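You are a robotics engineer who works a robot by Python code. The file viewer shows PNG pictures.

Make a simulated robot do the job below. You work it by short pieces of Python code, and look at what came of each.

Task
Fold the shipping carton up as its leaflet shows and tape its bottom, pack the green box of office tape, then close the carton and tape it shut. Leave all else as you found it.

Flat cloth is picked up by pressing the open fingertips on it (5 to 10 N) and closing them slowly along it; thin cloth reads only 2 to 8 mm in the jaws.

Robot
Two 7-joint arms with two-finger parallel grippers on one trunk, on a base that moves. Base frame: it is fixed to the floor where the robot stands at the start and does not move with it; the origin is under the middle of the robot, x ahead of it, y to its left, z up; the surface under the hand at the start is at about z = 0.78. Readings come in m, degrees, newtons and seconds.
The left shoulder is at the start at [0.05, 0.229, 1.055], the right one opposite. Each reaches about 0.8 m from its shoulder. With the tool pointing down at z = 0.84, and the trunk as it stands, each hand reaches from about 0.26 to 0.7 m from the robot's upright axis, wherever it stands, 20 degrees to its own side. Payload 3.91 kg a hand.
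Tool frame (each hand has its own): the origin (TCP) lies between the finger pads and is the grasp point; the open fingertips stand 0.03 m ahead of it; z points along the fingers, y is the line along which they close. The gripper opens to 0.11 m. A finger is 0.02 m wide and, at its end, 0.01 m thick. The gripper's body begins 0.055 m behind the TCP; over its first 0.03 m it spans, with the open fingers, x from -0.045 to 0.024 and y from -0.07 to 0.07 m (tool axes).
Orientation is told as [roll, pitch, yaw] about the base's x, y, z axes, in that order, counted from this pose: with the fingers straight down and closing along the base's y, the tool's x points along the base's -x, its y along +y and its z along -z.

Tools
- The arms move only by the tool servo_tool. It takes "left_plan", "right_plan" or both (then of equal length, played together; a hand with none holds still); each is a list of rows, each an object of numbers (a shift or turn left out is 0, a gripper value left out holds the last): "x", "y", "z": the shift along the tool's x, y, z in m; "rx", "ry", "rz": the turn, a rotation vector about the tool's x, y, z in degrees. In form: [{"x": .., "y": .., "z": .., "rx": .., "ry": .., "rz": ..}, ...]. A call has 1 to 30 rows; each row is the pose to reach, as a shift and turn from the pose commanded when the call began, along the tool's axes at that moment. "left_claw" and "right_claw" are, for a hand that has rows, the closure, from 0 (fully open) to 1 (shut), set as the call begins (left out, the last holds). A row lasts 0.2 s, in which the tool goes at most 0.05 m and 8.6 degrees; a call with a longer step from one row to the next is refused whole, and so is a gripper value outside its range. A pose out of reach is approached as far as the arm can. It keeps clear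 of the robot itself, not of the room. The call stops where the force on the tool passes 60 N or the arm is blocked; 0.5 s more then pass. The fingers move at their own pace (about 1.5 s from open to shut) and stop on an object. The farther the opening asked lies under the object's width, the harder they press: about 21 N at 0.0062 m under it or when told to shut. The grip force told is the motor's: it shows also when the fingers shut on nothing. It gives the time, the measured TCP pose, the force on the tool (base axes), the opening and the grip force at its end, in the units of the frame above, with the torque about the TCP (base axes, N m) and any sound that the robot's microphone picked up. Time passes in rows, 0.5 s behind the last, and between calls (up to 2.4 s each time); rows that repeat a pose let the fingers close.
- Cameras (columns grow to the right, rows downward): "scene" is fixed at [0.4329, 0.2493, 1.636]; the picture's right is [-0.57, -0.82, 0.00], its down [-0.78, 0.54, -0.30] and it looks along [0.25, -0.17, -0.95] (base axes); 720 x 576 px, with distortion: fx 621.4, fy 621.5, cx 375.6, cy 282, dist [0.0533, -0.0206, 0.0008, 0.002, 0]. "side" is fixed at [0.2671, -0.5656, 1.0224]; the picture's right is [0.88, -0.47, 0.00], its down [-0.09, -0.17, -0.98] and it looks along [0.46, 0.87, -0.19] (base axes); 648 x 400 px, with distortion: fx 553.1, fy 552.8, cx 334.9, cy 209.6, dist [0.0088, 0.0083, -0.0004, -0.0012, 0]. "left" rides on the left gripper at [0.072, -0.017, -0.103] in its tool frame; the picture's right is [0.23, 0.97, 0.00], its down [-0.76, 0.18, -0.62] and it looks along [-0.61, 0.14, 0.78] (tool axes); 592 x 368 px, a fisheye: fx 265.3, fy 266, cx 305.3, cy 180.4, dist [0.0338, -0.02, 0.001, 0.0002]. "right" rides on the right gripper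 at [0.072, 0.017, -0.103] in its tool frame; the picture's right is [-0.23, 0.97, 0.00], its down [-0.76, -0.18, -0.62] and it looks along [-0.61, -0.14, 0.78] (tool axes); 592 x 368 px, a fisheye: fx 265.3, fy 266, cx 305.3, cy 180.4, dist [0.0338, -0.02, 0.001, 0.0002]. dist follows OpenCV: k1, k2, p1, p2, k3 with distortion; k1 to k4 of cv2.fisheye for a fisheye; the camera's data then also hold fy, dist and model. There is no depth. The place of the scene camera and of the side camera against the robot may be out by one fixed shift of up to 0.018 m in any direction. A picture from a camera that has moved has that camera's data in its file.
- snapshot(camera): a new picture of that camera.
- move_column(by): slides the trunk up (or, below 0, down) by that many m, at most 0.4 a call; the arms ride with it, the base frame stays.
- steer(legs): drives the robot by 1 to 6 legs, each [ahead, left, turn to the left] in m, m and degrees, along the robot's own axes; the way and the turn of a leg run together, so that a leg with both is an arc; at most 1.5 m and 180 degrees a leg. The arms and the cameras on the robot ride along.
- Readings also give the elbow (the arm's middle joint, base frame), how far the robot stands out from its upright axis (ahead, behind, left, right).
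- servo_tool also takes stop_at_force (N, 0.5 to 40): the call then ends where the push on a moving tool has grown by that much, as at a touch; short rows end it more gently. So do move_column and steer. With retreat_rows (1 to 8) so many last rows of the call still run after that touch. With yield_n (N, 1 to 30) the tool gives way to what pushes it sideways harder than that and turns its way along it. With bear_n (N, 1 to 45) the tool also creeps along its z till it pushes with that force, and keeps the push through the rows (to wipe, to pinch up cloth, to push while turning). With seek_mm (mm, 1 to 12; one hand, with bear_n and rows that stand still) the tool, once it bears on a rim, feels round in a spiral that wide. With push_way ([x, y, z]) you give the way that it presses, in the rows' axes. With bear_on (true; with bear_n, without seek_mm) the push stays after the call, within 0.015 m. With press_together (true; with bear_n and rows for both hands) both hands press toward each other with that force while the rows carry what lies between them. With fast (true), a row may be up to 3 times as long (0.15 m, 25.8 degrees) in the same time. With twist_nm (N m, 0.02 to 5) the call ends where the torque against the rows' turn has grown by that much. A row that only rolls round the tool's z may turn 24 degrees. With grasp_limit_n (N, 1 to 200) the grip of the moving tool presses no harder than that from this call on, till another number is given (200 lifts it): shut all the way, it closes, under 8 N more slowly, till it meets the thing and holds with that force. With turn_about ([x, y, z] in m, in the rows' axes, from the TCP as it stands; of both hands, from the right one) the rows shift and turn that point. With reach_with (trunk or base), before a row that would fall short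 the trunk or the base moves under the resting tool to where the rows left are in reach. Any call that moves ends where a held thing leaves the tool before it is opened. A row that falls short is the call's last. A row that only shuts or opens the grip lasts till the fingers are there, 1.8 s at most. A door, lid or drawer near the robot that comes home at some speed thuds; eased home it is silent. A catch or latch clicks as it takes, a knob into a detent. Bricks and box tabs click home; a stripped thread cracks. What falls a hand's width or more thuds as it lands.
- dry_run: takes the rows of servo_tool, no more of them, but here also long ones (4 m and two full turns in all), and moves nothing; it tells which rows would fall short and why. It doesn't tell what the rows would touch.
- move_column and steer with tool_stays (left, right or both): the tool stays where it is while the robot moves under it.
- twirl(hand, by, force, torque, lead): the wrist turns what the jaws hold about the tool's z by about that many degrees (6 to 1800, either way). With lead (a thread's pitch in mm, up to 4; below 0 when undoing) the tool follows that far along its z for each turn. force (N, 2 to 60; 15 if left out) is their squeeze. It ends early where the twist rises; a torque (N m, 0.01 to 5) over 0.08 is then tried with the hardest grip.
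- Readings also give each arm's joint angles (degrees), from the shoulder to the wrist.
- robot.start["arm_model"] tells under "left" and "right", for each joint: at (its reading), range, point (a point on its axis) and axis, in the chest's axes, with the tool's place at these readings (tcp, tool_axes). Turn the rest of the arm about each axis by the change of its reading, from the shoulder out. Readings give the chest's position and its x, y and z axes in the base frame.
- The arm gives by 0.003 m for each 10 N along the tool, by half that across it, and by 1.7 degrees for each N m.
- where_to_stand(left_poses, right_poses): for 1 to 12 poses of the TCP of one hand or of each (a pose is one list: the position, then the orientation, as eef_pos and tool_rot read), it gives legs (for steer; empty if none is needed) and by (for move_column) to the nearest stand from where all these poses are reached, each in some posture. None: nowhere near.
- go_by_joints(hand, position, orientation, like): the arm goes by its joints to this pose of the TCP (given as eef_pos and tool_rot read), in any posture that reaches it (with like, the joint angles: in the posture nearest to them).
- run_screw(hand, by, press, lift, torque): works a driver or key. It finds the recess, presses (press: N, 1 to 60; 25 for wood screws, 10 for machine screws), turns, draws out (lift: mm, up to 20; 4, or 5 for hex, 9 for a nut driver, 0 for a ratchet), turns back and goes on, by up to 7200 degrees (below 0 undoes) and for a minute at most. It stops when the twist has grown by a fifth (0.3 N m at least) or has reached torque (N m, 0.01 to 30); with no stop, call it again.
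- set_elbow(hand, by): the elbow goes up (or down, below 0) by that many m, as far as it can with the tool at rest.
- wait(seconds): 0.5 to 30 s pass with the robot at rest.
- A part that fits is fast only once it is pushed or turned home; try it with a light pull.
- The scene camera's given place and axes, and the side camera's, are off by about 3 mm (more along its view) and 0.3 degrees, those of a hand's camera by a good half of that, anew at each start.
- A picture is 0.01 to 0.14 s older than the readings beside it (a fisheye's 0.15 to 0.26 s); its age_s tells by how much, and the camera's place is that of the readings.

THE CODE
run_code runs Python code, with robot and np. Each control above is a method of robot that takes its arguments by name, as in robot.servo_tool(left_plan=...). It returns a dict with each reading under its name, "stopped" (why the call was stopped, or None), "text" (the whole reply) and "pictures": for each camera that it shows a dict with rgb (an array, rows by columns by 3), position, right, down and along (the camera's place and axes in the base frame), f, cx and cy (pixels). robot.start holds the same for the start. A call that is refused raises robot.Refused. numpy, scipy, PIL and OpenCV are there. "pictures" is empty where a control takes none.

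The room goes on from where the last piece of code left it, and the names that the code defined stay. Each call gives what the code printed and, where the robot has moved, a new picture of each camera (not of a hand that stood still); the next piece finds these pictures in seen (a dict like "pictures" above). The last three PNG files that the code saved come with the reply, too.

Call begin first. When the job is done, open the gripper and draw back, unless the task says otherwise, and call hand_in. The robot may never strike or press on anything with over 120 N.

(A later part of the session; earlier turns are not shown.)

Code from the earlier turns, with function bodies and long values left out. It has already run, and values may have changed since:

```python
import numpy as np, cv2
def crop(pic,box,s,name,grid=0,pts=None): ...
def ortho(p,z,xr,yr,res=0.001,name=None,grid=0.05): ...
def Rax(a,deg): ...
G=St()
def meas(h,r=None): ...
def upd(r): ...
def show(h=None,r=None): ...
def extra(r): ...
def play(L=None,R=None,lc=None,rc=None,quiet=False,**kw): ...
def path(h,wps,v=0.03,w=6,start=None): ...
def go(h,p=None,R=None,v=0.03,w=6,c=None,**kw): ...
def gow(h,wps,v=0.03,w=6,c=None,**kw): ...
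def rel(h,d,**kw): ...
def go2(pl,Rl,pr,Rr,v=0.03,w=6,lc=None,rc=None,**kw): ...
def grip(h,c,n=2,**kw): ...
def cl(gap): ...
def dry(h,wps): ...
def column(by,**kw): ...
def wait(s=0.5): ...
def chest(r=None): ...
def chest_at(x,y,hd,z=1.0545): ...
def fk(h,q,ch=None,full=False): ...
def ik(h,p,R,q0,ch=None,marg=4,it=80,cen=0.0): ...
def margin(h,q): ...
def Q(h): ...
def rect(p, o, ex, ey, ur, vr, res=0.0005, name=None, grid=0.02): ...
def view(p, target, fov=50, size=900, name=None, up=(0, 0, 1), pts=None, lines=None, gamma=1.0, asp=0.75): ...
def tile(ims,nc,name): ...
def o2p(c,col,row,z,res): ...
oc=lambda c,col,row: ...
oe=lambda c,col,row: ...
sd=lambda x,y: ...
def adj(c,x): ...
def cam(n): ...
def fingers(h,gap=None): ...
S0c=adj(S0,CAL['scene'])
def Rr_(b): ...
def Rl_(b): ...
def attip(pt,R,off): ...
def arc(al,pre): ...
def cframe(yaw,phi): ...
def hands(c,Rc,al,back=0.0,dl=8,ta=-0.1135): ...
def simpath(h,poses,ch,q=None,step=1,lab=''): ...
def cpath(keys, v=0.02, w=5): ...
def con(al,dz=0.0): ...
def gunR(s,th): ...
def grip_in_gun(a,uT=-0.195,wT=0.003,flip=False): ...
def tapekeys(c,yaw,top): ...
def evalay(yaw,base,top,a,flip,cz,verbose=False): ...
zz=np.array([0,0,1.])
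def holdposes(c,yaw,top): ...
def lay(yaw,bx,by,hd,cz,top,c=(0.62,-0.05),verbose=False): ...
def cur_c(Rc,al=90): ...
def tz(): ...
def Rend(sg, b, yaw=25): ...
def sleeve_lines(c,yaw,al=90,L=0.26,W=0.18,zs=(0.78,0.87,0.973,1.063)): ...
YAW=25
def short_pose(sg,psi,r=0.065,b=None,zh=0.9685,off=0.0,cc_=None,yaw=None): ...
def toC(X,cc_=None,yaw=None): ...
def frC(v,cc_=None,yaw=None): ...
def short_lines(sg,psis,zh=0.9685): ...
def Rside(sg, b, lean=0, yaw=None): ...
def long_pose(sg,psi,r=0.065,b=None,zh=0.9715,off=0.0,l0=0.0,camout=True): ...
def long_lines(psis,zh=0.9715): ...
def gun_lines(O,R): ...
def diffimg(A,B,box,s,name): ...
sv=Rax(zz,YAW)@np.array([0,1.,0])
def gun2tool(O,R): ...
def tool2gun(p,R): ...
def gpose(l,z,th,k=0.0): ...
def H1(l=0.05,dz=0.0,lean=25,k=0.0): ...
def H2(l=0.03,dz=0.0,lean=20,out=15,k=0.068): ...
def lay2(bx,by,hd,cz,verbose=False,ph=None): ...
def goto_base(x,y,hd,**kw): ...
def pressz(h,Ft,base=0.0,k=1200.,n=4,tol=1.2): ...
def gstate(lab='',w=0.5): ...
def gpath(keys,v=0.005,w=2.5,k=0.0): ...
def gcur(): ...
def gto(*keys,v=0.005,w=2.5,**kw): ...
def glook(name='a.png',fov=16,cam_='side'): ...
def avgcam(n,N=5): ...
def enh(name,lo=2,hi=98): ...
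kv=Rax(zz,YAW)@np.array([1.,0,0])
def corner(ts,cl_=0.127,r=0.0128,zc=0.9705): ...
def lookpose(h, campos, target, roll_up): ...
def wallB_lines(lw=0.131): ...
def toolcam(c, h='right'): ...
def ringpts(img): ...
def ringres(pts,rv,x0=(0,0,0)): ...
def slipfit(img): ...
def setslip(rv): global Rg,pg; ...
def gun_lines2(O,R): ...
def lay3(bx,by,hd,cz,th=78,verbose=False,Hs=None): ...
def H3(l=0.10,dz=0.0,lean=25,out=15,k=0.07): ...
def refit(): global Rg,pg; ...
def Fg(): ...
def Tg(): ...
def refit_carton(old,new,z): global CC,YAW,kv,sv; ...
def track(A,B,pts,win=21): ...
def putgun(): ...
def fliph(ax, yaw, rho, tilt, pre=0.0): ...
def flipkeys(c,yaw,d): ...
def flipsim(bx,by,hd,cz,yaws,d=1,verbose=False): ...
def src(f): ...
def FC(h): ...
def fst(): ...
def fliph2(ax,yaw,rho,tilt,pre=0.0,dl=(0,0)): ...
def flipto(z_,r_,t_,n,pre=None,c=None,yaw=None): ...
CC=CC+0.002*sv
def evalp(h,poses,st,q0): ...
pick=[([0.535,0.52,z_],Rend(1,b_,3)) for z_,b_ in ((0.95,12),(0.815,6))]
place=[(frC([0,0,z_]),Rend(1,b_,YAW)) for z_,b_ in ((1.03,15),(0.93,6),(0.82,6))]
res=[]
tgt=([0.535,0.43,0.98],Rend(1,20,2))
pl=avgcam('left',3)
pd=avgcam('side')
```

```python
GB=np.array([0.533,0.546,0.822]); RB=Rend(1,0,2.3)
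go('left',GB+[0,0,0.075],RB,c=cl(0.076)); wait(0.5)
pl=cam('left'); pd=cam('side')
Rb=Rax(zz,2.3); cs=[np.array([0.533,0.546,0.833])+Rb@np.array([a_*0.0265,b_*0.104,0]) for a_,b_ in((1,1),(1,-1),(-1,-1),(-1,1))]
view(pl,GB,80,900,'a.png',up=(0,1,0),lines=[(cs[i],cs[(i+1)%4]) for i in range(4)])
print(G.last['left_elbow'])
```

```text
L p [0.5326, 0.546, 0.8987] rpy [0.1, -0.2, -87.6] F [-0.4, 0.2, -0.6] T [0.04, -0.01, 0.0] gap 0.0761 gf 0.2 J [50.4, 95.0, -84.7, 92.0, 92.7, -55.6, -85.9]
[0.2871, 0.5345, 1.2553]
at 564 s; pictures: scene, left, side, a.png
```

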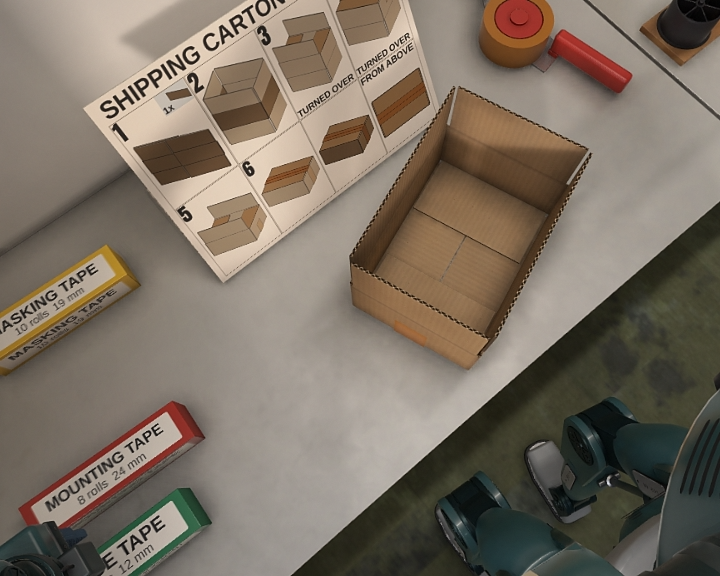

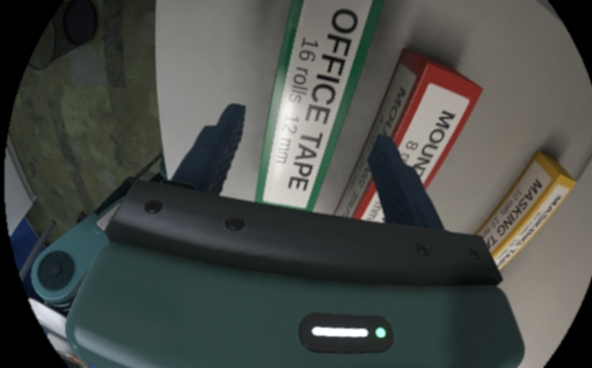

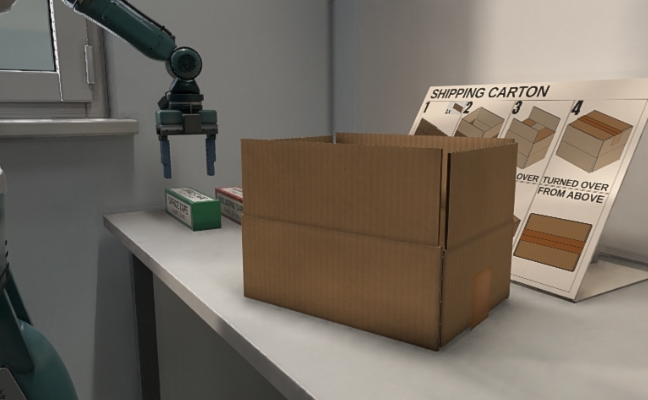

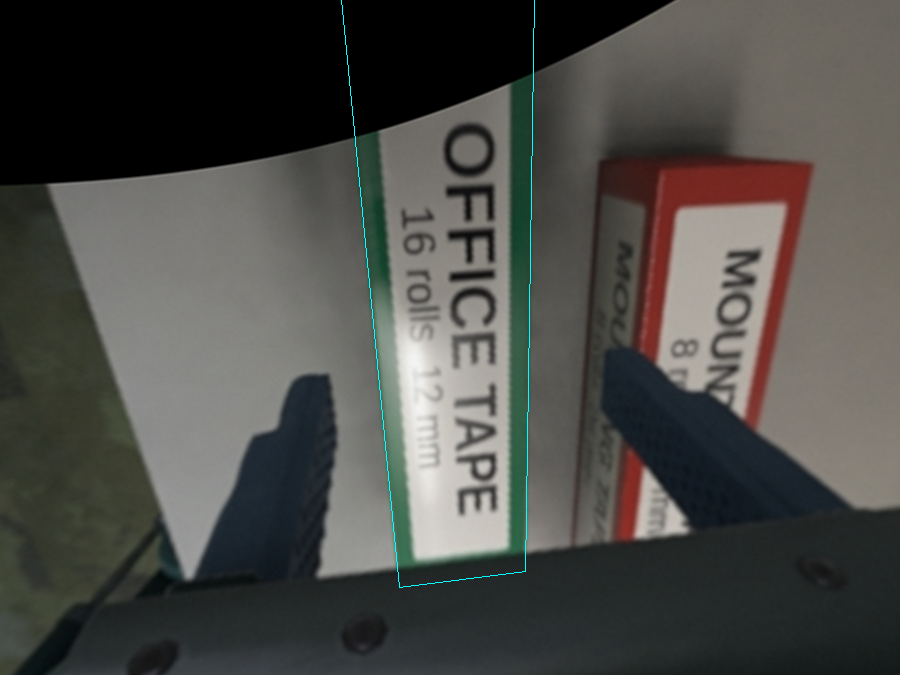

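```python
r=go('left',GB,RB,v=0.012,stop_at_force=6)
if not r['stopped']:
    grip('left',1.0,n=6); wait(0.5); show('left')
    rel('left',[0,0,0.03],v=0.008); wait(0.5); show('left')
```

```text
L p [0.5338, 0.5444, 0.8227] rpy [0.1, -0.2, -87.6] F [0.3, -0.5, -0.4] T [-0.02, -0.02, 0.01] gap 0.0761 gf 0.0 J [44.5, 85.8, -88.7, 82.4, 93.4, -45.8, -87.1]
L p [0.5324, 0.5446, 0.8225] rpy [0.0, -0.1, -87.6] F [-0.3, -0.3, -0.5] T [0.23, 0.02, 0.05] gap 0.0537 gf 21.3 J [44.5, 85.7, -88.7, 82.2, 93.4, -45.9, -87.2]
L p [0.5325, 0.5446, 0.8225] rpy [0.0, -0.1, -87.6] F [-0.5, 0.6, 0.2] T [-0.11, 0.04, -0.03] gap 0.0537 gf 21.0 J [44.5, 85.7, -88.7, 82.2, 93.4, -45.9, -87.1]
L p [0.5328, 0.5458, 0.8525] rpy [0.0, -0.1, -87.6] F [0.4, -0.7, -2.5] T [-0.04, -0.01, -0.01] gap 0.0541 gf 21.1 J [46.0, 89.5, -86.6, 86.4, 92.8, -49.4, -86.4]
L p [0.5329, 0.5458, 0.8525] rpy [0.0, -0.1, -87.6] F [-0.2, -0.2, -2.7] T [0.0, -0.02, -0.02] gap 0.0541 gf 21.4 J [46.0, 89.5, -86.6, 86.4, 92.8, -49.4, -86.4]
at 572 s; pictures: scene, left, side
```

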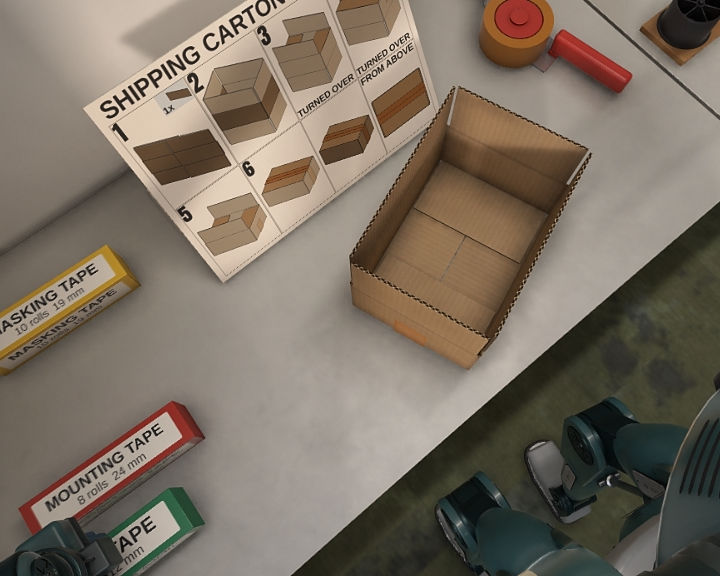

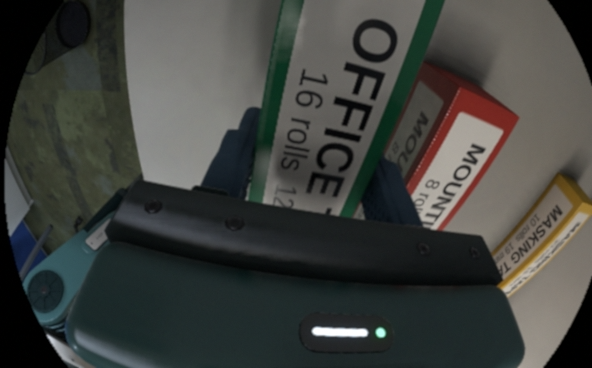

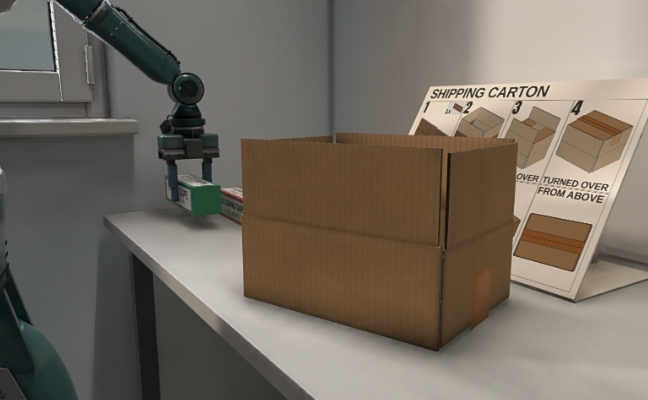

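```python
RP=Rend(1,0,YAW)
wp=[([0.533,0.53,0.90],RB),([0.55,0.36,1.0],Rend(1,4,5)),([0.57,0.26,1.05],Rend(1,4,12)),(frC([0,0,1.045]),RP)]
q=simpath('left',path('left',wp+[(frC([0,0,0.83]),RP)]),chest(),step=3)
r=dry('left',wp+[(frC([0,0,0.83]),RP)])
```

```text
l 0 [0.533 0.538 0.876] [ 44.  93. -81.  91.  91. -52. -84.] m53  [0.29 0.53 1.25]
 l 3 [0.538 0.481 0.929] [ 40.  97. -70. 105.  89. -60. -72.] m39  [0.28 0.53 1.27]
 l 6 [0.545 0.409 0.971] [ 40.  95. -60. 116.  87. -68. -58.] m28  [0.29 0.53 1.27]
 l 9 [0.555 0.335 1.012] [ 43.  88. -52. 124.  86. -81. -42.] m20  [0.32 0.53 1.24]
 l 12 [0.57 0.26 1.05] [ 63.  74. -62. 126.  87. -92. -22.] m18  [0.38 0.51 1.21]
 l 15 [0.584 0.175 1.048] [ 83.  58. -84. 123.  87. -89.  -3.] m21  [0.46 0.46 1.23]
 l 18 [0.598 0.089 1.047] [ 91.  40. -94. 115.  89. -85.  11.] m29  [0.52 0.39 1.26]
 l 21 [0.612 0.004 1.045] [ 93.  23. -97. 102.  92. -84.  19.] m31  [0.56 0.3  1.27]
 l 24 [ 0.617 -0.025  0.991] [ 86.  17. -98.  95.  86. -81.  21.] m34  [0.57 0.27 1.23]
 l 27 [ 0.617 -0.025  0.911] [ 74.  16. -97.  89.  75. -79.  18.] m36  [0.55 0.26 1.17]
 l 30 [ 0.617 -0.025  0.83 ] [ 61.  13. -94.  80.  64. -76.  13.] m36  [0.53 0.25 1.1 ]
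every row is in reach
at 572 s; pictures: scene, side
```

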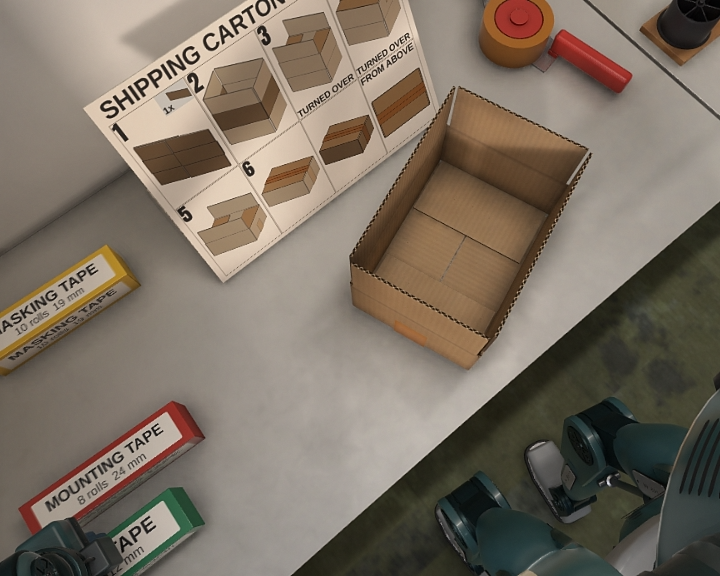

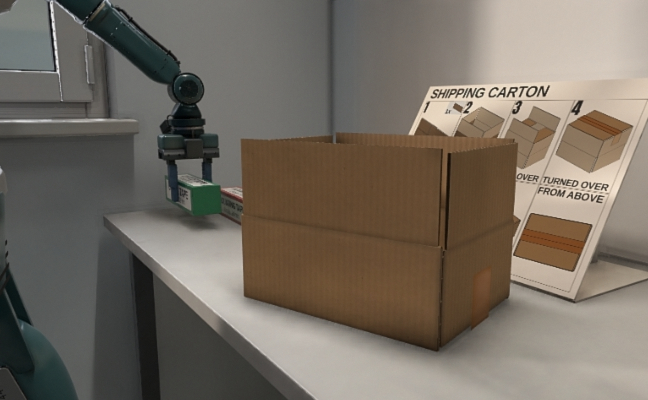

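```python
gow('left',wp,v=0.025,w=4); wait(0.5); show('left')
def boxlines(p_,R_):
    c=[p_+R_@np.array([a_*0.104,b_*0.027,z_]) for z_ in(-0.011,0.0425) for a_,b_ in((1,1),(1,-1),(-1,-1),(-1,1))]
    return [(c[i+j],c[(i+1)%4+j]) for i in range(4) for j in(0,4)]
pd=cam('side'); view(pd,frC([0,0,0.98]),45,1000,'a.png',lines=boxlines(*meas('left')))
```

```text
L p [0.6139, -0.0253, 1.0453] rpy [-0.1, 0.0, -63.6] F [0.0, 1.0, -3.3] T [-0.01, 0.0, 0.03] gap 0.0541 gf 20.8 J [77.2, 16.9, -77.9, 96.6, 78.7, -99.4, 19.5]
L p [0.6141, -0.0254, 1.0457] rpy [-0.1, -0.1, -63.6] F [-0.6, 0.4, -3.5] T [0.0, -0.03, 0.04] gap 0.0541 gf 21.0 J [77.2, 16.9, -77.9, 96.6, 78.7, -99.4, 19.5]
at 578 s; pictures: scene, left, side, a.png
```

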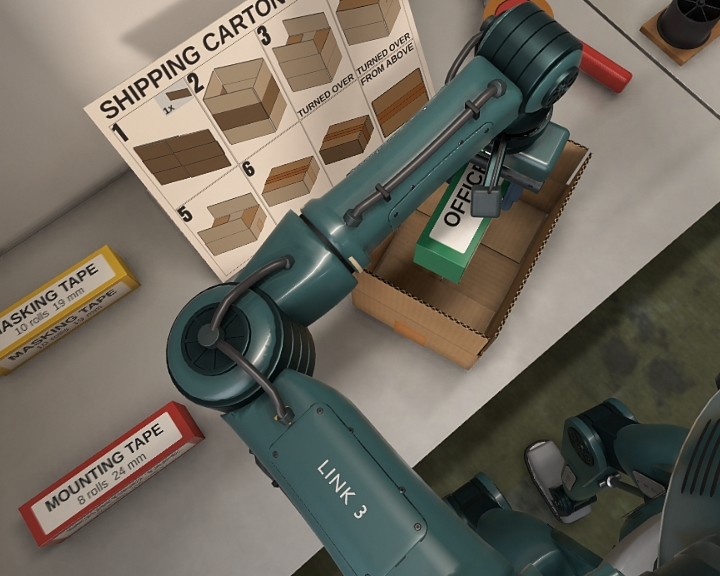

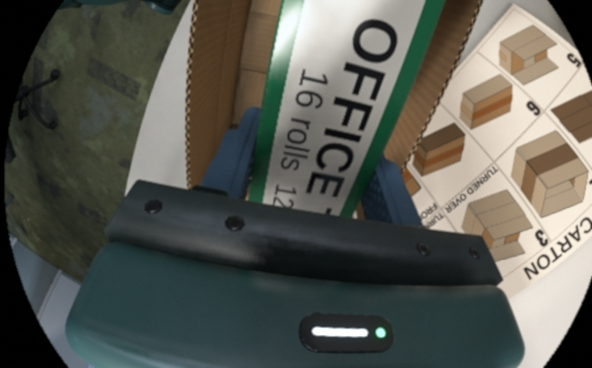

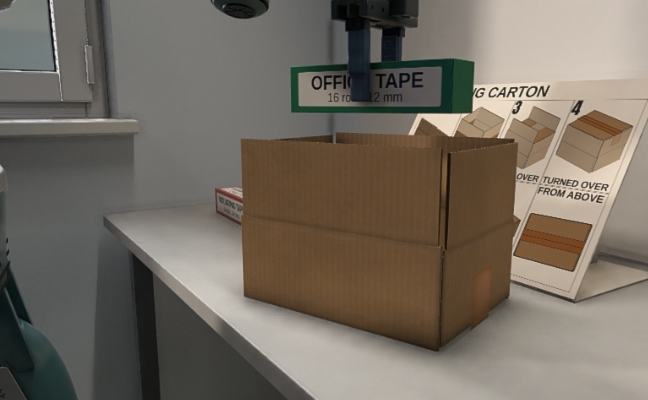

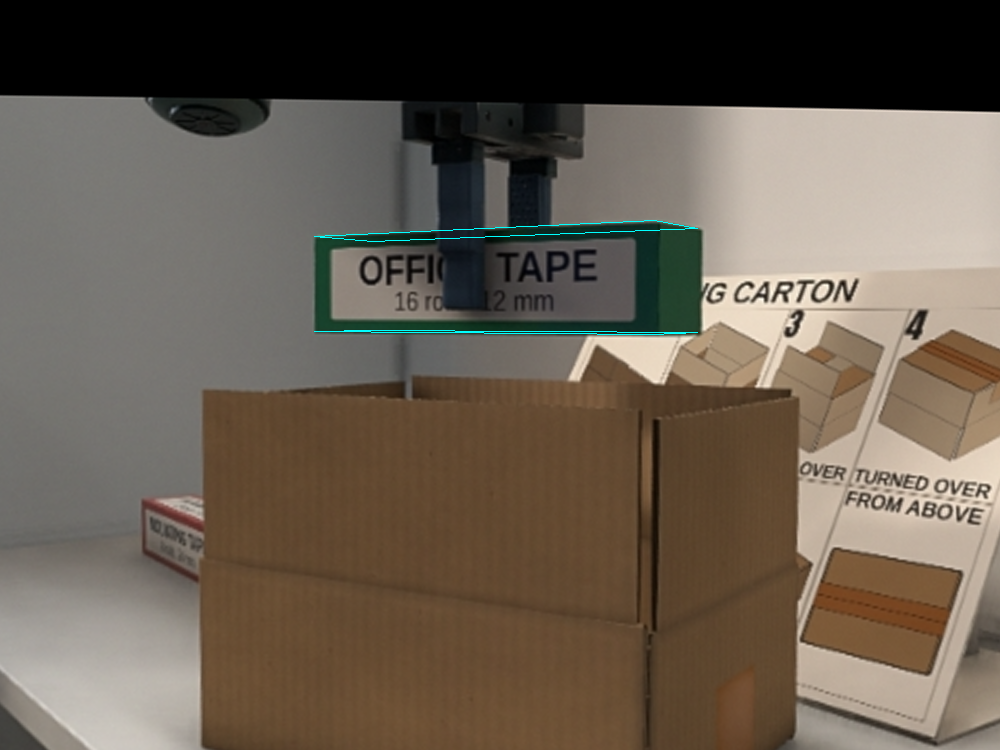

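```python
r=upd(robot.set_elbow(hand='left',by=0.07)); extra(r); print(Q('left'),G.last['left_elbow'])
r=go('left',frC([0,0,0.95]),RP,v=0.015,stop_at_force=5)
if not r['stopped']: r=go('left',frC([0,0,0.875]),RP,v=0.015,stop_at_force=5)
print(G.last['left_elbow'],fk('left',Q('left'),None,True)[2][5].round(3))
```

```text
[ 91.4  17.7 -95.3  96.6  90.9 -84.9  20.8] [0.5649, 0.2723, 1.2621]
L p [0.6163, -0.0244, 0.9478] rpy [-0.1, -0.1, -63.6] F [0.0, 0.9, -3.1] T [-0.01, -0.02, -0.01] gap 0.0541 gf 20.5 J [82.2, 16.1, -101.7, 92.2, 81.8, -76.4, 19.9]
L p [0.6175, -0.0248, 0.8733] rpy [-0.1, -0.1, -63.6] F [0.2, 0.7, -2.9] T [0.02, 0.01, -0.02] gap 0.0541 gf 21.1 J [74.3, 13.6, -105.0, 84.8, 75.7, -70.5, 17.7]
[0.5558, 0.2532, 1.1691] [ 0.618 -0.025  1.065]
at 587 s; pictures: scene, left, side
```

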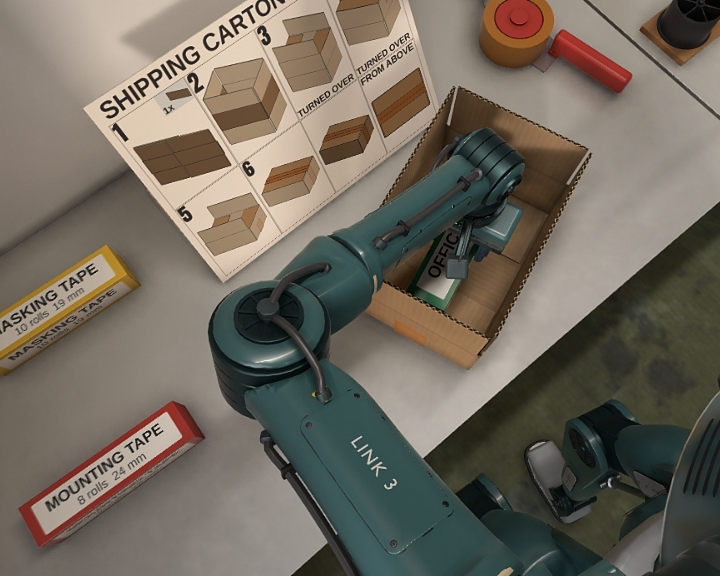

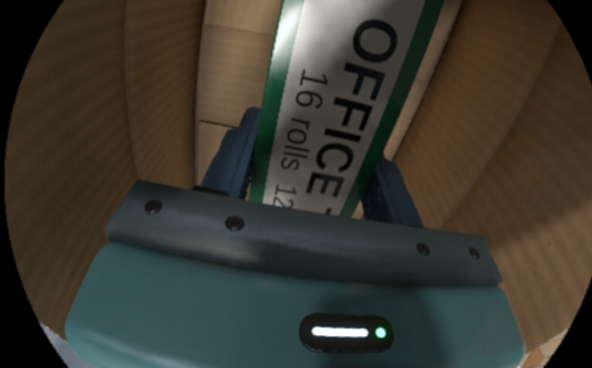

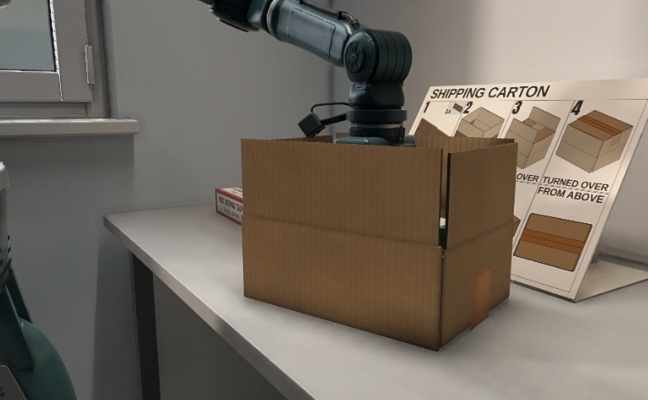

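```python
r=go('left',frC([0,0,0.838]),RP,v=0.012,stop_at_force=5)
if not r['stopped']: r=go('left',frC([0,0,0.824]),RP,v=0.002,stop_at_force=4)
wait(0.5); show('left')
```

```text
L p [0.6165, -0.022, 0.8368] rpy [-0.1, -0.1, -63.6] F [0.1, -0.7, -2.9] T [-0.01, -0.01, -0.01] gap 0.0541 gf 21.4 J [71.1, 12.1, -107.2, 80.2, 74.1, -66.7, 16.2]
  >> stopped in row 6 (left hand): the force on the tool changed by as much as was asked; the commanded pose now lies on the row's line, as far along as the tool got
  STOPPED: stopped in row 6 (left hand): the force on the tool changed by as much as was asked; the commanded pose now lies on the row's line, as far along as the tool got
L p [0.6157, -0.0245, 0.8299] rpy [-0.1, -0.1, -63.6] F [0.0, -0.1, -3.0] T [0.03, 0.02, 0.03] gap 0.0541 gf 21.1 J [70.2, 11.4, -107.4, 79.0, 73.6, -66.2, 16.0]
L p [0.6157, -0.0245, 0.8299] rpy [-0.1, -0.1, -63.6] F [-0.2, -0.4, -2.6] T [0.01, 0.01, 0.05] gap 0.0541 gf 20.9 J [70.2, 11.4, -107.4, 79.0, 73.6, -66.2, 16.0]
at 591 s; pictures: scene, left, side
```

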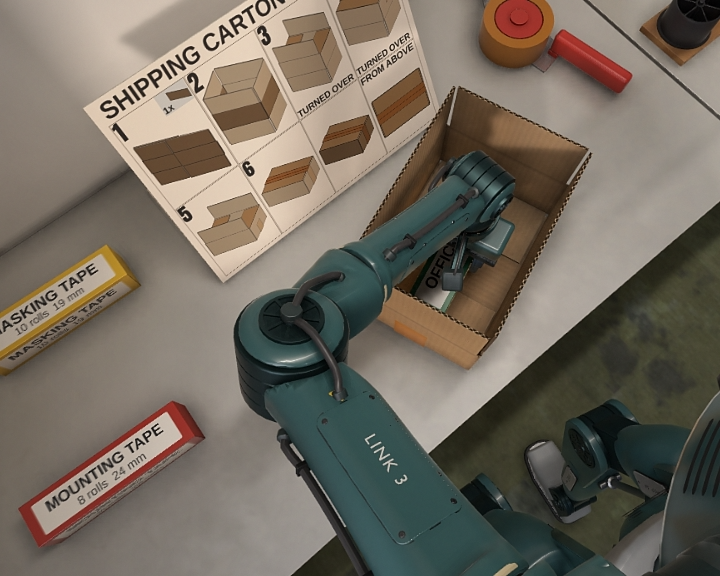

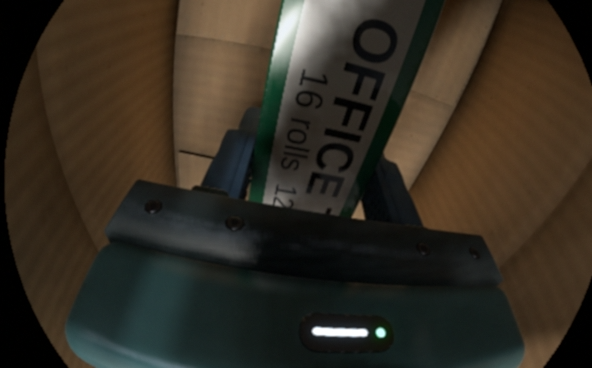

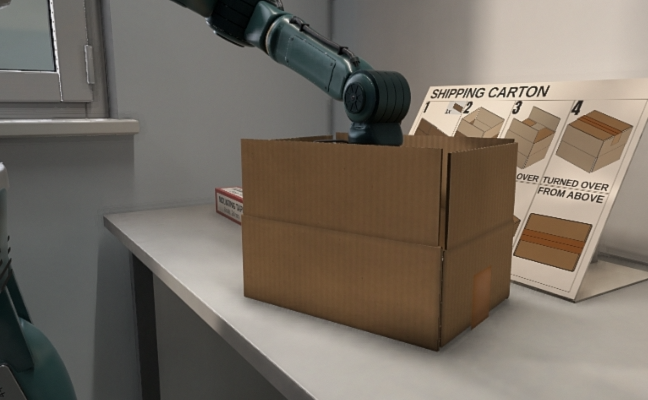

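```python
for i in range(4):
    rel('left',[0,0,-0.001],v=0.001,quiet=True); wait(0.5); fz=G.last['left_contact_force'][2]; print(G.last['left_eef_pos'],fz)
    if fz>-1.2: break
grip('left',cl(0.074),n=5)
r=go('left',frC([0,0,0.90]),RP,v=0.012)
r=go('left',frC([0,0,1.04]),RP,v=0.025)
go('left',frC([0.0,0.22,1.08]),Rend(1,20,YAW))
```

```text
[0.6155, -0.0247, 0.8298] -1.1
L p [0.6159, -0.0261, 0.8291] rpy [0.0, 0.0, -63.2] F [0.0, -0.2, 0.0] T [0.0, -0.01, 0.0] gap 0.0739 gf 0.0 J [70.0, 11.2, -107.4, 78.8, 73.3, -66.2, 16.5]
L p [0.6183, -0.0243, 0.8997] rpy [0.0, 0.0, -63.2] F [0.1, -0.8, -0.8] T [0.03, -0.01, 0.04] gap 0.0739 gf 0.0 J [76.4, 14.7, -103.0, 87.6, 76.9, -73.3, 18.7]
L p [0.6159, -0.0226, 1.0401] rpy [0.1, 0.0, -63.2] F [-0.7, -0.1, -0.4] T [0.02, 0.0, -0.02] gap 0.0739 gf 0.1 J [90.6, 17.9, -94.8, 96.5, 90.0, -85.3, 20.9]
L p [0.5166, 0.1727, 1.0794] rpy [-0.1, -20.2, -63.1] F [-0.2, 0.0, 0.0] T [0.0, -0.01, 0.02] gap 0.0739 gf 0.0 J [88.5, 76.5, -88.4, 143.5, 86.5, -70.4, 10.0]
at 600 s; pictures: scene, left, side
```

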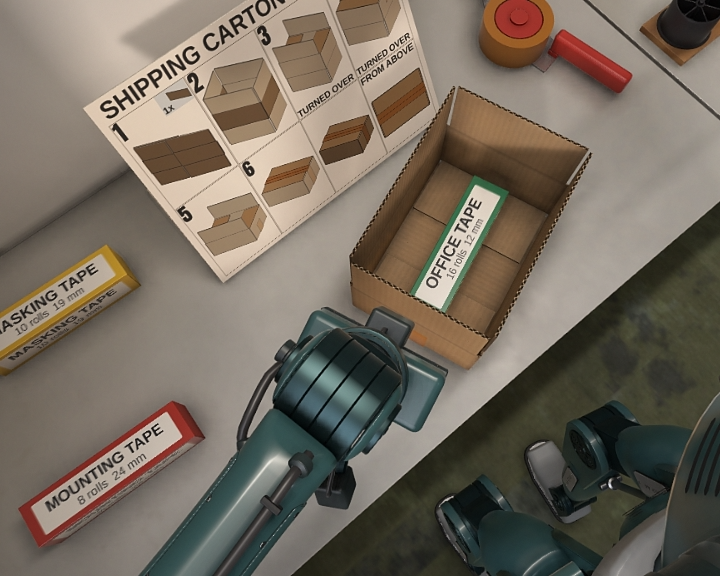

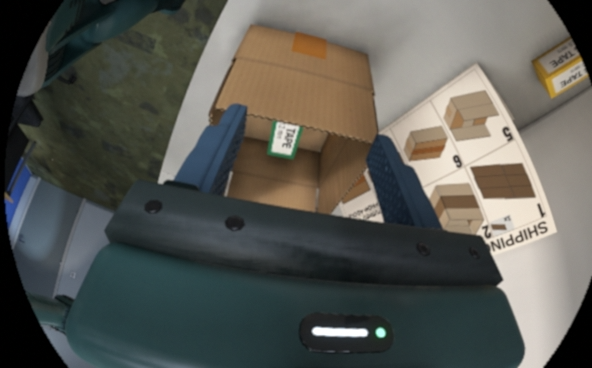

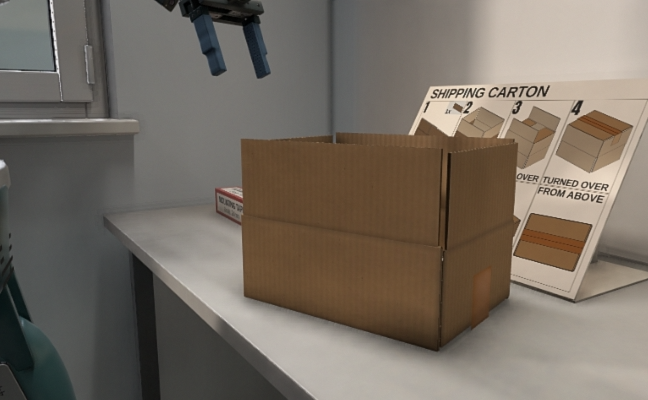

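```python
go('left',frC([0.03,0.30,1.10]),Rend(1,25,YAW),c=cl(0.05),quiet=True)
ps=avgcam('scene'); pd=avgcam('side')
a_=rect(pd,frC([-0.0915,0,0]),-sv,zz,(-0.16,0.16),(0.76,0.99),res=0.0004,grid=0.02)
b_=rect(pd,frC([0,-0.1315,0]),kv,zz,(-0.12,0.12),(0.76,0.99),res=0.0004,grid=0.02)
tile([a_,b_],2,'a.png')
rect(ps,frC([0,0,0.972]),-sv,kv,(-0.16,0.16),(-0.12,0.12),res=0.0003,name='b.png',grid=0.02); show()
```

```text
L p [0.5074, 0.2559, 1.1014] rpy [-0.1, -25.1, -63.2] F [0.7, 0.1, -0.7] T [-0.01, -0.05, 0.03] gap 0.0497 gf 0.1 J [89.7, 99.7, -84.8, 141.5, 101.1, -68.8, -17.0]
R p [0.607, -0.3112, 1.1278] rpy [0.2, -35.0, 95.6] F [0.3, -0.7, 0.1] T [-0.01, 0.01, 0.02] gap 0.0798 gf 0.1 J [88.9, 65.3, -83.4, 93.9, 123.3, -85.0, -72.4]
at 601 s; pictures: scene, left, side, a.png, b.png
```

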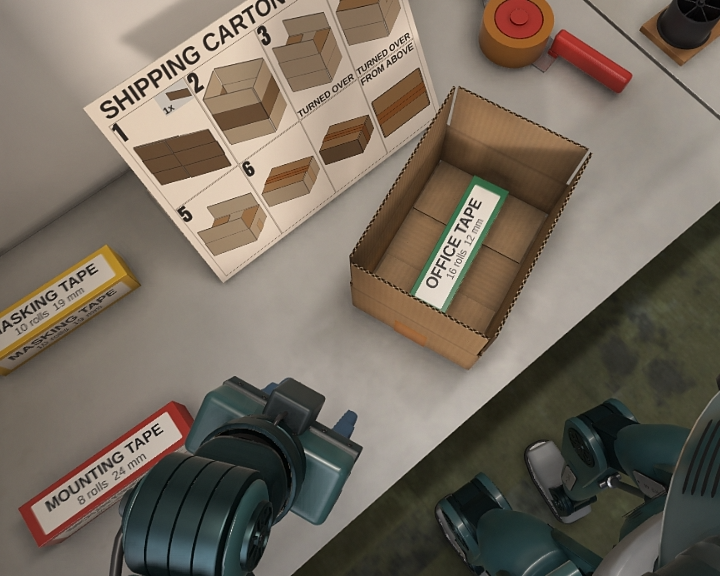

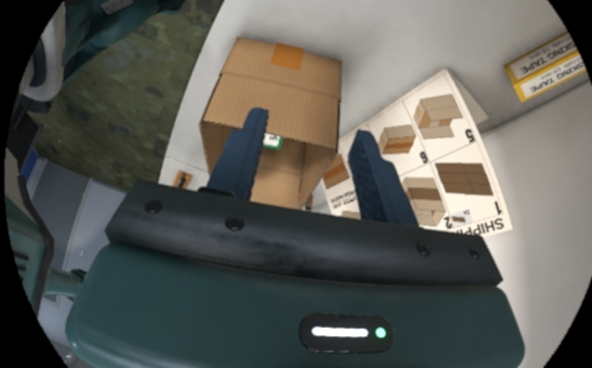

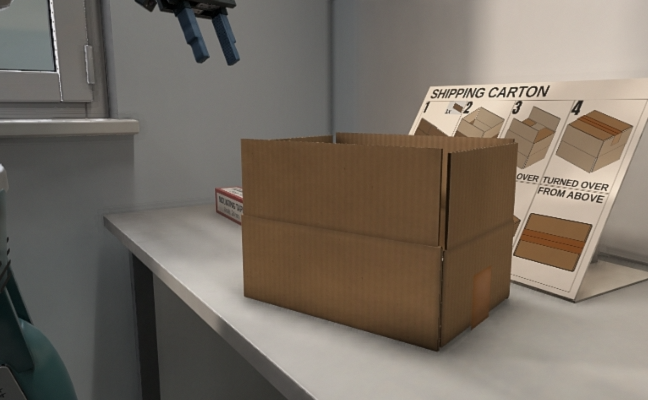

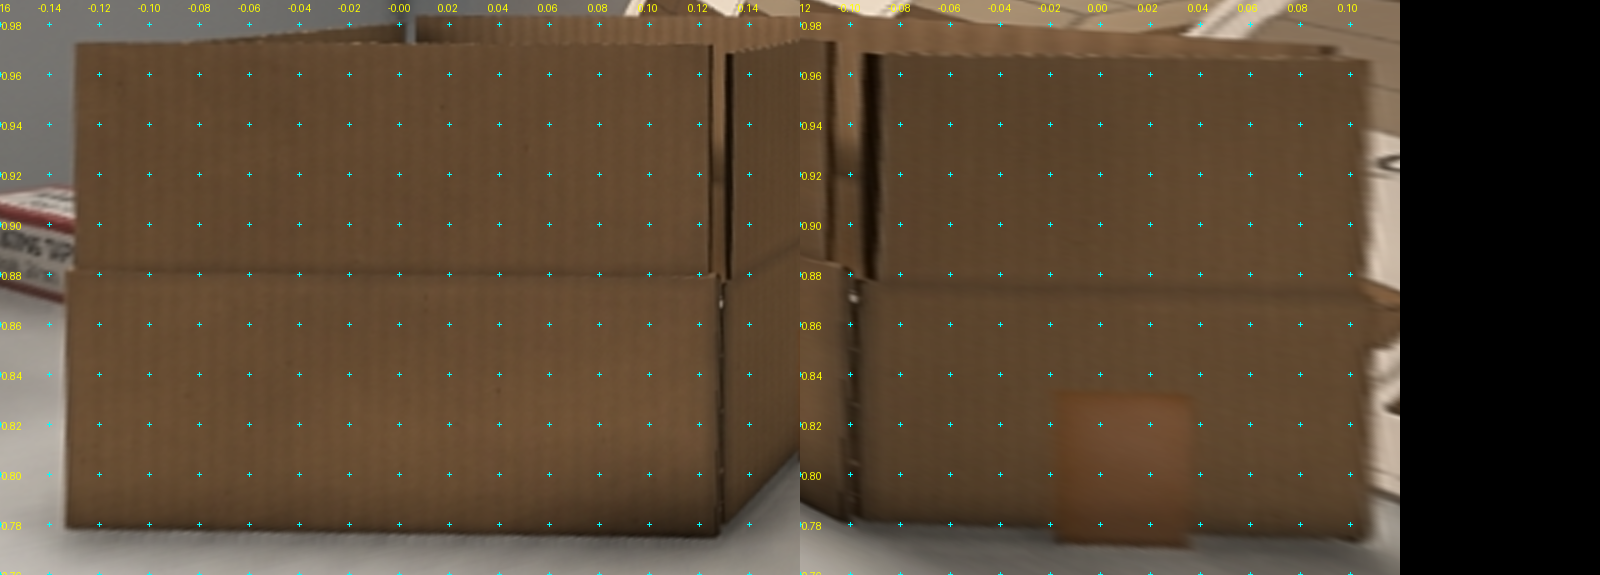

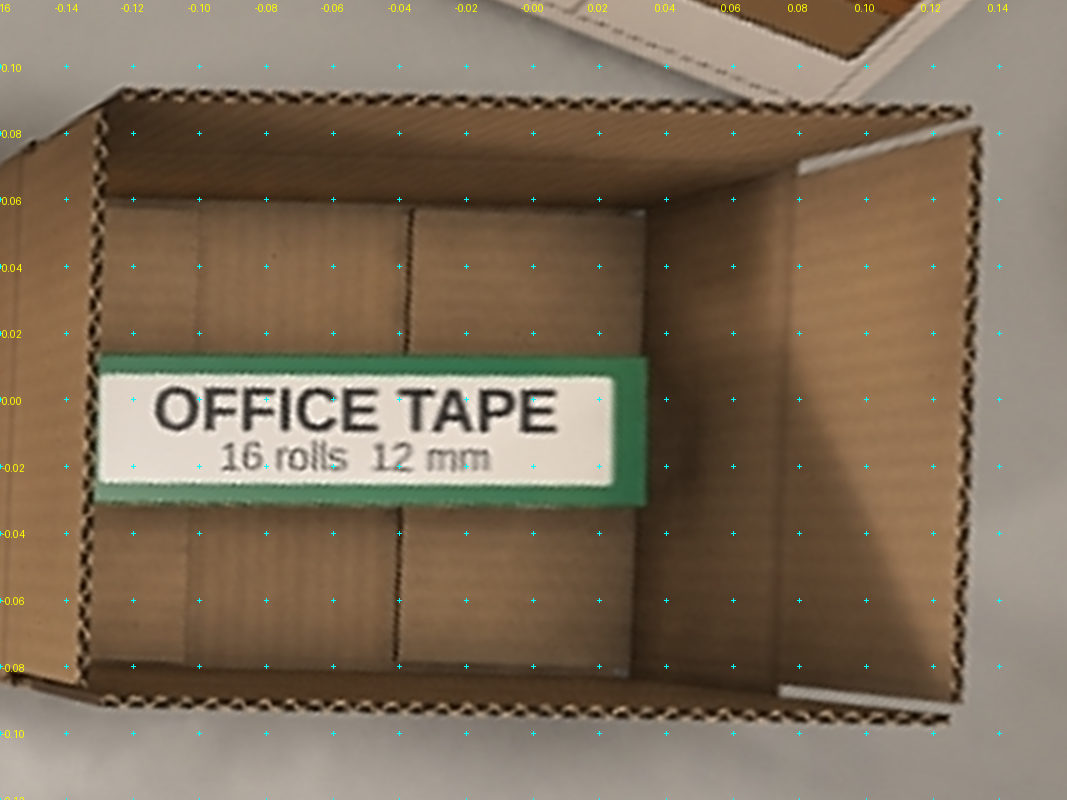

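```python
CC=frC([-0.002,0.0005,0]); YAW=25.6; sv=Rax(zz,YAW)@np.array([0,1.,0]); kv=Rax(zz,YAW)@np.array([1.,0,0]); TOP=0.8835; ZS=0.879; ZL=0.882
print(CC)
for st in [(0.11,0,0,1.12),(0.13,-0.03,0,1.15),(0.15,-0.05,5,1.15),(0.19,-0.03,-5,1.12),(0.19,-0.03,-5,1.16)]:
    o=[]
    for h,sg in(('left',1),('right',-1)):
        m,e_,qs=evalp(h,[short_pose(sg,p_,zh=ZS,off=of) for p_,of in((0,0.015),(45,0),(90,0),(113,0))],st,[70,50,-70,90,110,-80,-30 if sg>0 else -70]); o.append((h[0],'S',round(m),qs[0].tolist(),qs[-1].tolist()))
    print(st,o)
```

```text
[ 0.6146 -0.0252  0.    ]
(0.11, 0, 0, 1.12) [('l', 'S', 28, [84.0, 48.0, -77.0, 116.0, 89.0, -79.0, 2.0], [84.0, 26.0, -90.0, 95.0, 83.0, -78.0, 6.0]), ('r', 'S', 19, [88.0, 28.0, -80.0, 57.0, 104.0, -96.0, -85.0], [84.0, 24.0, -88.0, 73.0, 94.0, -84.0, -67.0])]
(0.13, -0.03, 0, 1.15) [('l', 'S', 23, [79.0, 56.0, -77.0, 121.0, 87.0, -77.0, 0.0], [79.0, 32.0, -89.0, 102.0, 79.0, -77.0, 6.0]), ('r', 'S', 24, [84.0, 29.0, -79.0, 65.0, 102.0, -91.0, -79.0], [80.0, 21.0, -88.0, 76.0, 90.0, -81.0, -62.0])]
(0.15, -0.05, 5, 1.15) [('l', 'S', 23, [79.0, 53.0, -77.0, 121.0, 87.0, -77.0, -3.0], [79.0, 30.0, -90.0, 103.0, 79.0, -77.0, 4.0]), ('r', 'S', 26, [83.0, 39.0, -79.0, 79.0, 102.0, -89.0, -70.0], [80.0, 28.0, -89.0, 86.0, 89.0, -80.0, -53.0])]
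(0.19, -0.03, -5, 1.12) [('l', 'S', 6, [80.0, 68.0, -72.0, 138.0, 91.0, -79.0, 10.0], [83.0, 42.0, -90.0, 121.0, 79.0, -79.0, 20.0]), ('r', 'S', 24, [87.0, 30.0, -80.0, 79.0, 105.0, -91.0, -71.0], [85.0, 21.0, -91.0, 89.0, 93.0, -81.0, -53.0])]
(0.19, -0.03, -5, 1.16) [('l', 'S', 6, [73.0, 69.0, -74.0, 138.0, 83.0, -75.0, 9.0], [75.0, 42.0, -90.0, 119.0, 72.0, -78.0, 19.0]), ('r', 'S', 27, [83.0, 30.0, -80.0, 79.0, 102.0, -88.0, -72.0], [79.0, 20.0, -91.0, 87.0, 88.0, -79.0, -54.0])]
at 601 s; pictures: none, as the robot has not moved
```

```python
goto_base(0.12,-0.04,2,tool_stays='both')
A=[short_pose(sg,0,zh=ZS,off=0.02) for sg in(1,-1)]
go2(A[0][0]+[0,0,0.10],A[0][1],A[1][0]+[0,0,0.10],A[1][1],lc=cl(0.05),rc=cl(0.05),quiet=True)
column(1.15-G.last['chest position'][2],tool_stays='both')
go2(*A[0],*A[1],v=0.02)
print(G.last['left_elbow'],G.last['right_elbow'])
```

```text
None [0.1218, -0.0456, 1.8] [0.1221, -0.0429, 1.2592]
None [0.1225, -0.0439, 1.1506]
L p [0.5416, 0.1281, 0.9731] rpy [0.0, -19.8, -64.6] F [0.7, -0.4, -0.2] T [-0.03, -0.03, -0.04] gap 0.0497 gf 0.0 J [84.3, 55.4, -84.8, 117.9, 88.9, -72.2, -4.5]
R p [0.6896, -0.1811, 0.97] rpy [-0.1, -19.9, 115.7] F [-0.1, 0.6, -0.4] T [0.02, -0.03, -0.01] gap 0.05 gf 0.0 J [85.4, 29.9, -83.4, 64.0, 104.1, -88.5, -79.9]
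[0.3471, 0.4383, 1.1426] [0.4608, -0.3985, 1.1401]
at 609 s; pictures: scene, right, left, side
```

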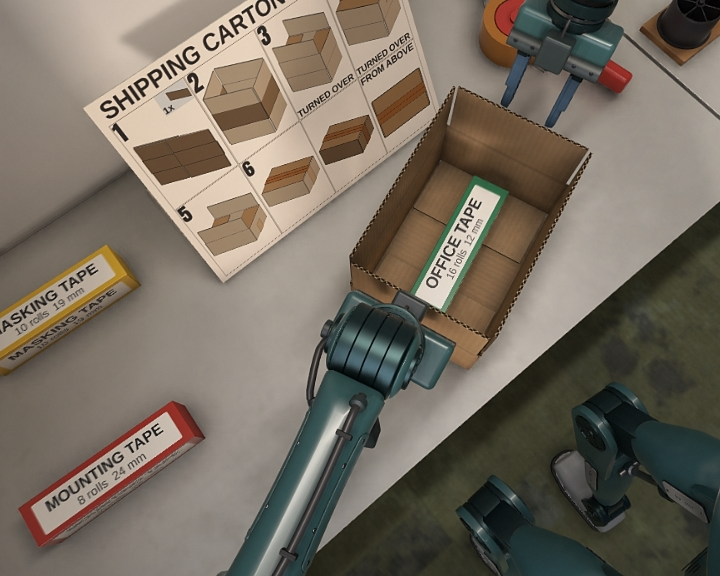

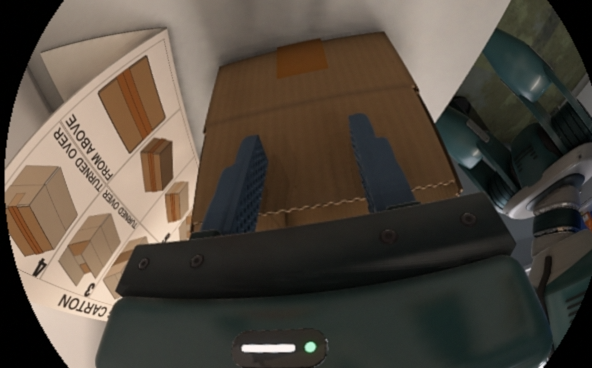

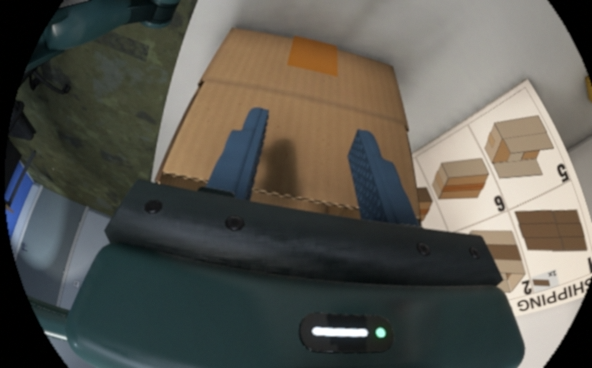

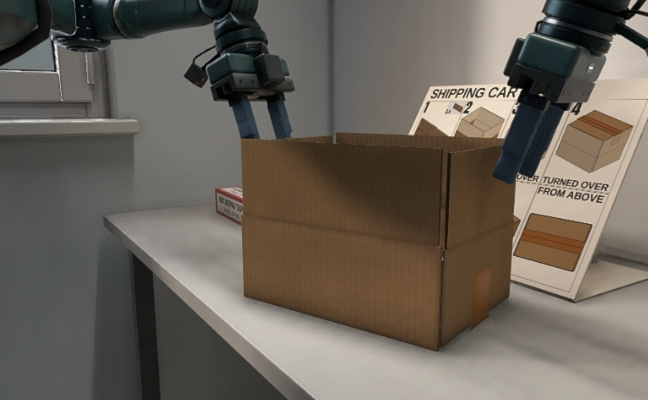

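```python
def sfold(a,b,n,**kw):
    ps_=np.linspace(a,b,n+1)[1:]
    r=play([short_pose(1,p_,zh=ZS,**kw) for p_ in ps_],[short_pose(-1,p_,zh=ZS,**kw) for p_ in ps_],quiet=True); print(b); fst(); return r
go2(*short_pose(1,0,zh=ZS),*short_pose(-1,0,zh=ZS),v=0.008,quiet=True); fst()
for a_,b_ in((0,20),(20,45),(45,70),(70,90),(90,105)):
    r=sfold(a_,b_,5)
    if r['stopped'] or max(np.linalg.norm(FC('left')),np.linalg.norm(FC('right')))>10: break
```

```text
l tip [0.0009 0.1405 0.9453] F [ 0.7 -0.4  0.2] T [0.01 0.02 0.  ] J [ 84.  52. -85. 116.  88. -72.  -3.]
   r tip [-0.0006 -0.1433  0.9421] F [ 0.3 -1.   0.3] T [ 0.01 -0.04 -0.06] J [ 85.  29. -83.  67. 104. -88. -76.]
20
   l tip [0.0006 0.1171 0.9442] F [0.1 4.4 1.7] T [ 0.07  0.05 -0.07] J [ 85.  46. -85. 112.  87. -75.  -0.]
   r tip [ 0.0009 -0.1189  0.9438] F [ 0.4 -3.1  1.2] T [-0.03 -0.05 -0.09] J [ 86.  28. -84.  70. 102. -87. -71.]
45
   l tip [-0.0014  0.0883  0.9294] F [0.4 4.3 1.2] T [ 0.05  0.03 -0.1 ] J [ 85.  38. -87. 107.  86. -76.   2.]
   r tip [ 0.002  -0.0902  0.9314] F [ 0.4 -4.   2.6] T [-0.11 -0.04 -0.1 ] J [ 85.  26. -85.  74.  98. -85. -65.]
70
   l tip [-0.0004  0.0691  0.9042] F [0.3 2.3 2.5] T [ 0.03  0.02 -0.04] J [ 83.  33. -89. 102.  83. -76.   2.]
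   r tip [ 0.0019 -0.0718  0.9045] F [ 0.5 -3.7  1.8] T [-0.09  0.02 -0.03] J [ 84.  23. -89.  76.  96. -82. -62.]
90
   l tip [-0.0015  0.0641  0.8825] F [ 1.  -0.3  4.2] T [ 0.02  0.06 -0.01] J [ 83.  30. -92.  99.  83. -76.   3.]
   r tip [ 0.0001 -0.0664  0.8838] F [-0.4 -1.   3.5] T [-0.05  0.04 -0.02] J [ 83.  22. -90.  76.  93. -81. -60.]
105
   l tip [-0.0013  0.064   0.8696] F [-0.9  0.5  3.8] T [0.07 0.03 0.  ] J [ 82.  30. -92.  99.  81. -74.   3.]
   r tip [-0.0001 -0.0658  0.8688] F [-1.7 -1.   3.4] T [-0.09  0.05  0.01] J [ 82.  21. -90.  75.  92. -80. -61.]
at 617 s; pictures: scene, right, left, side
```

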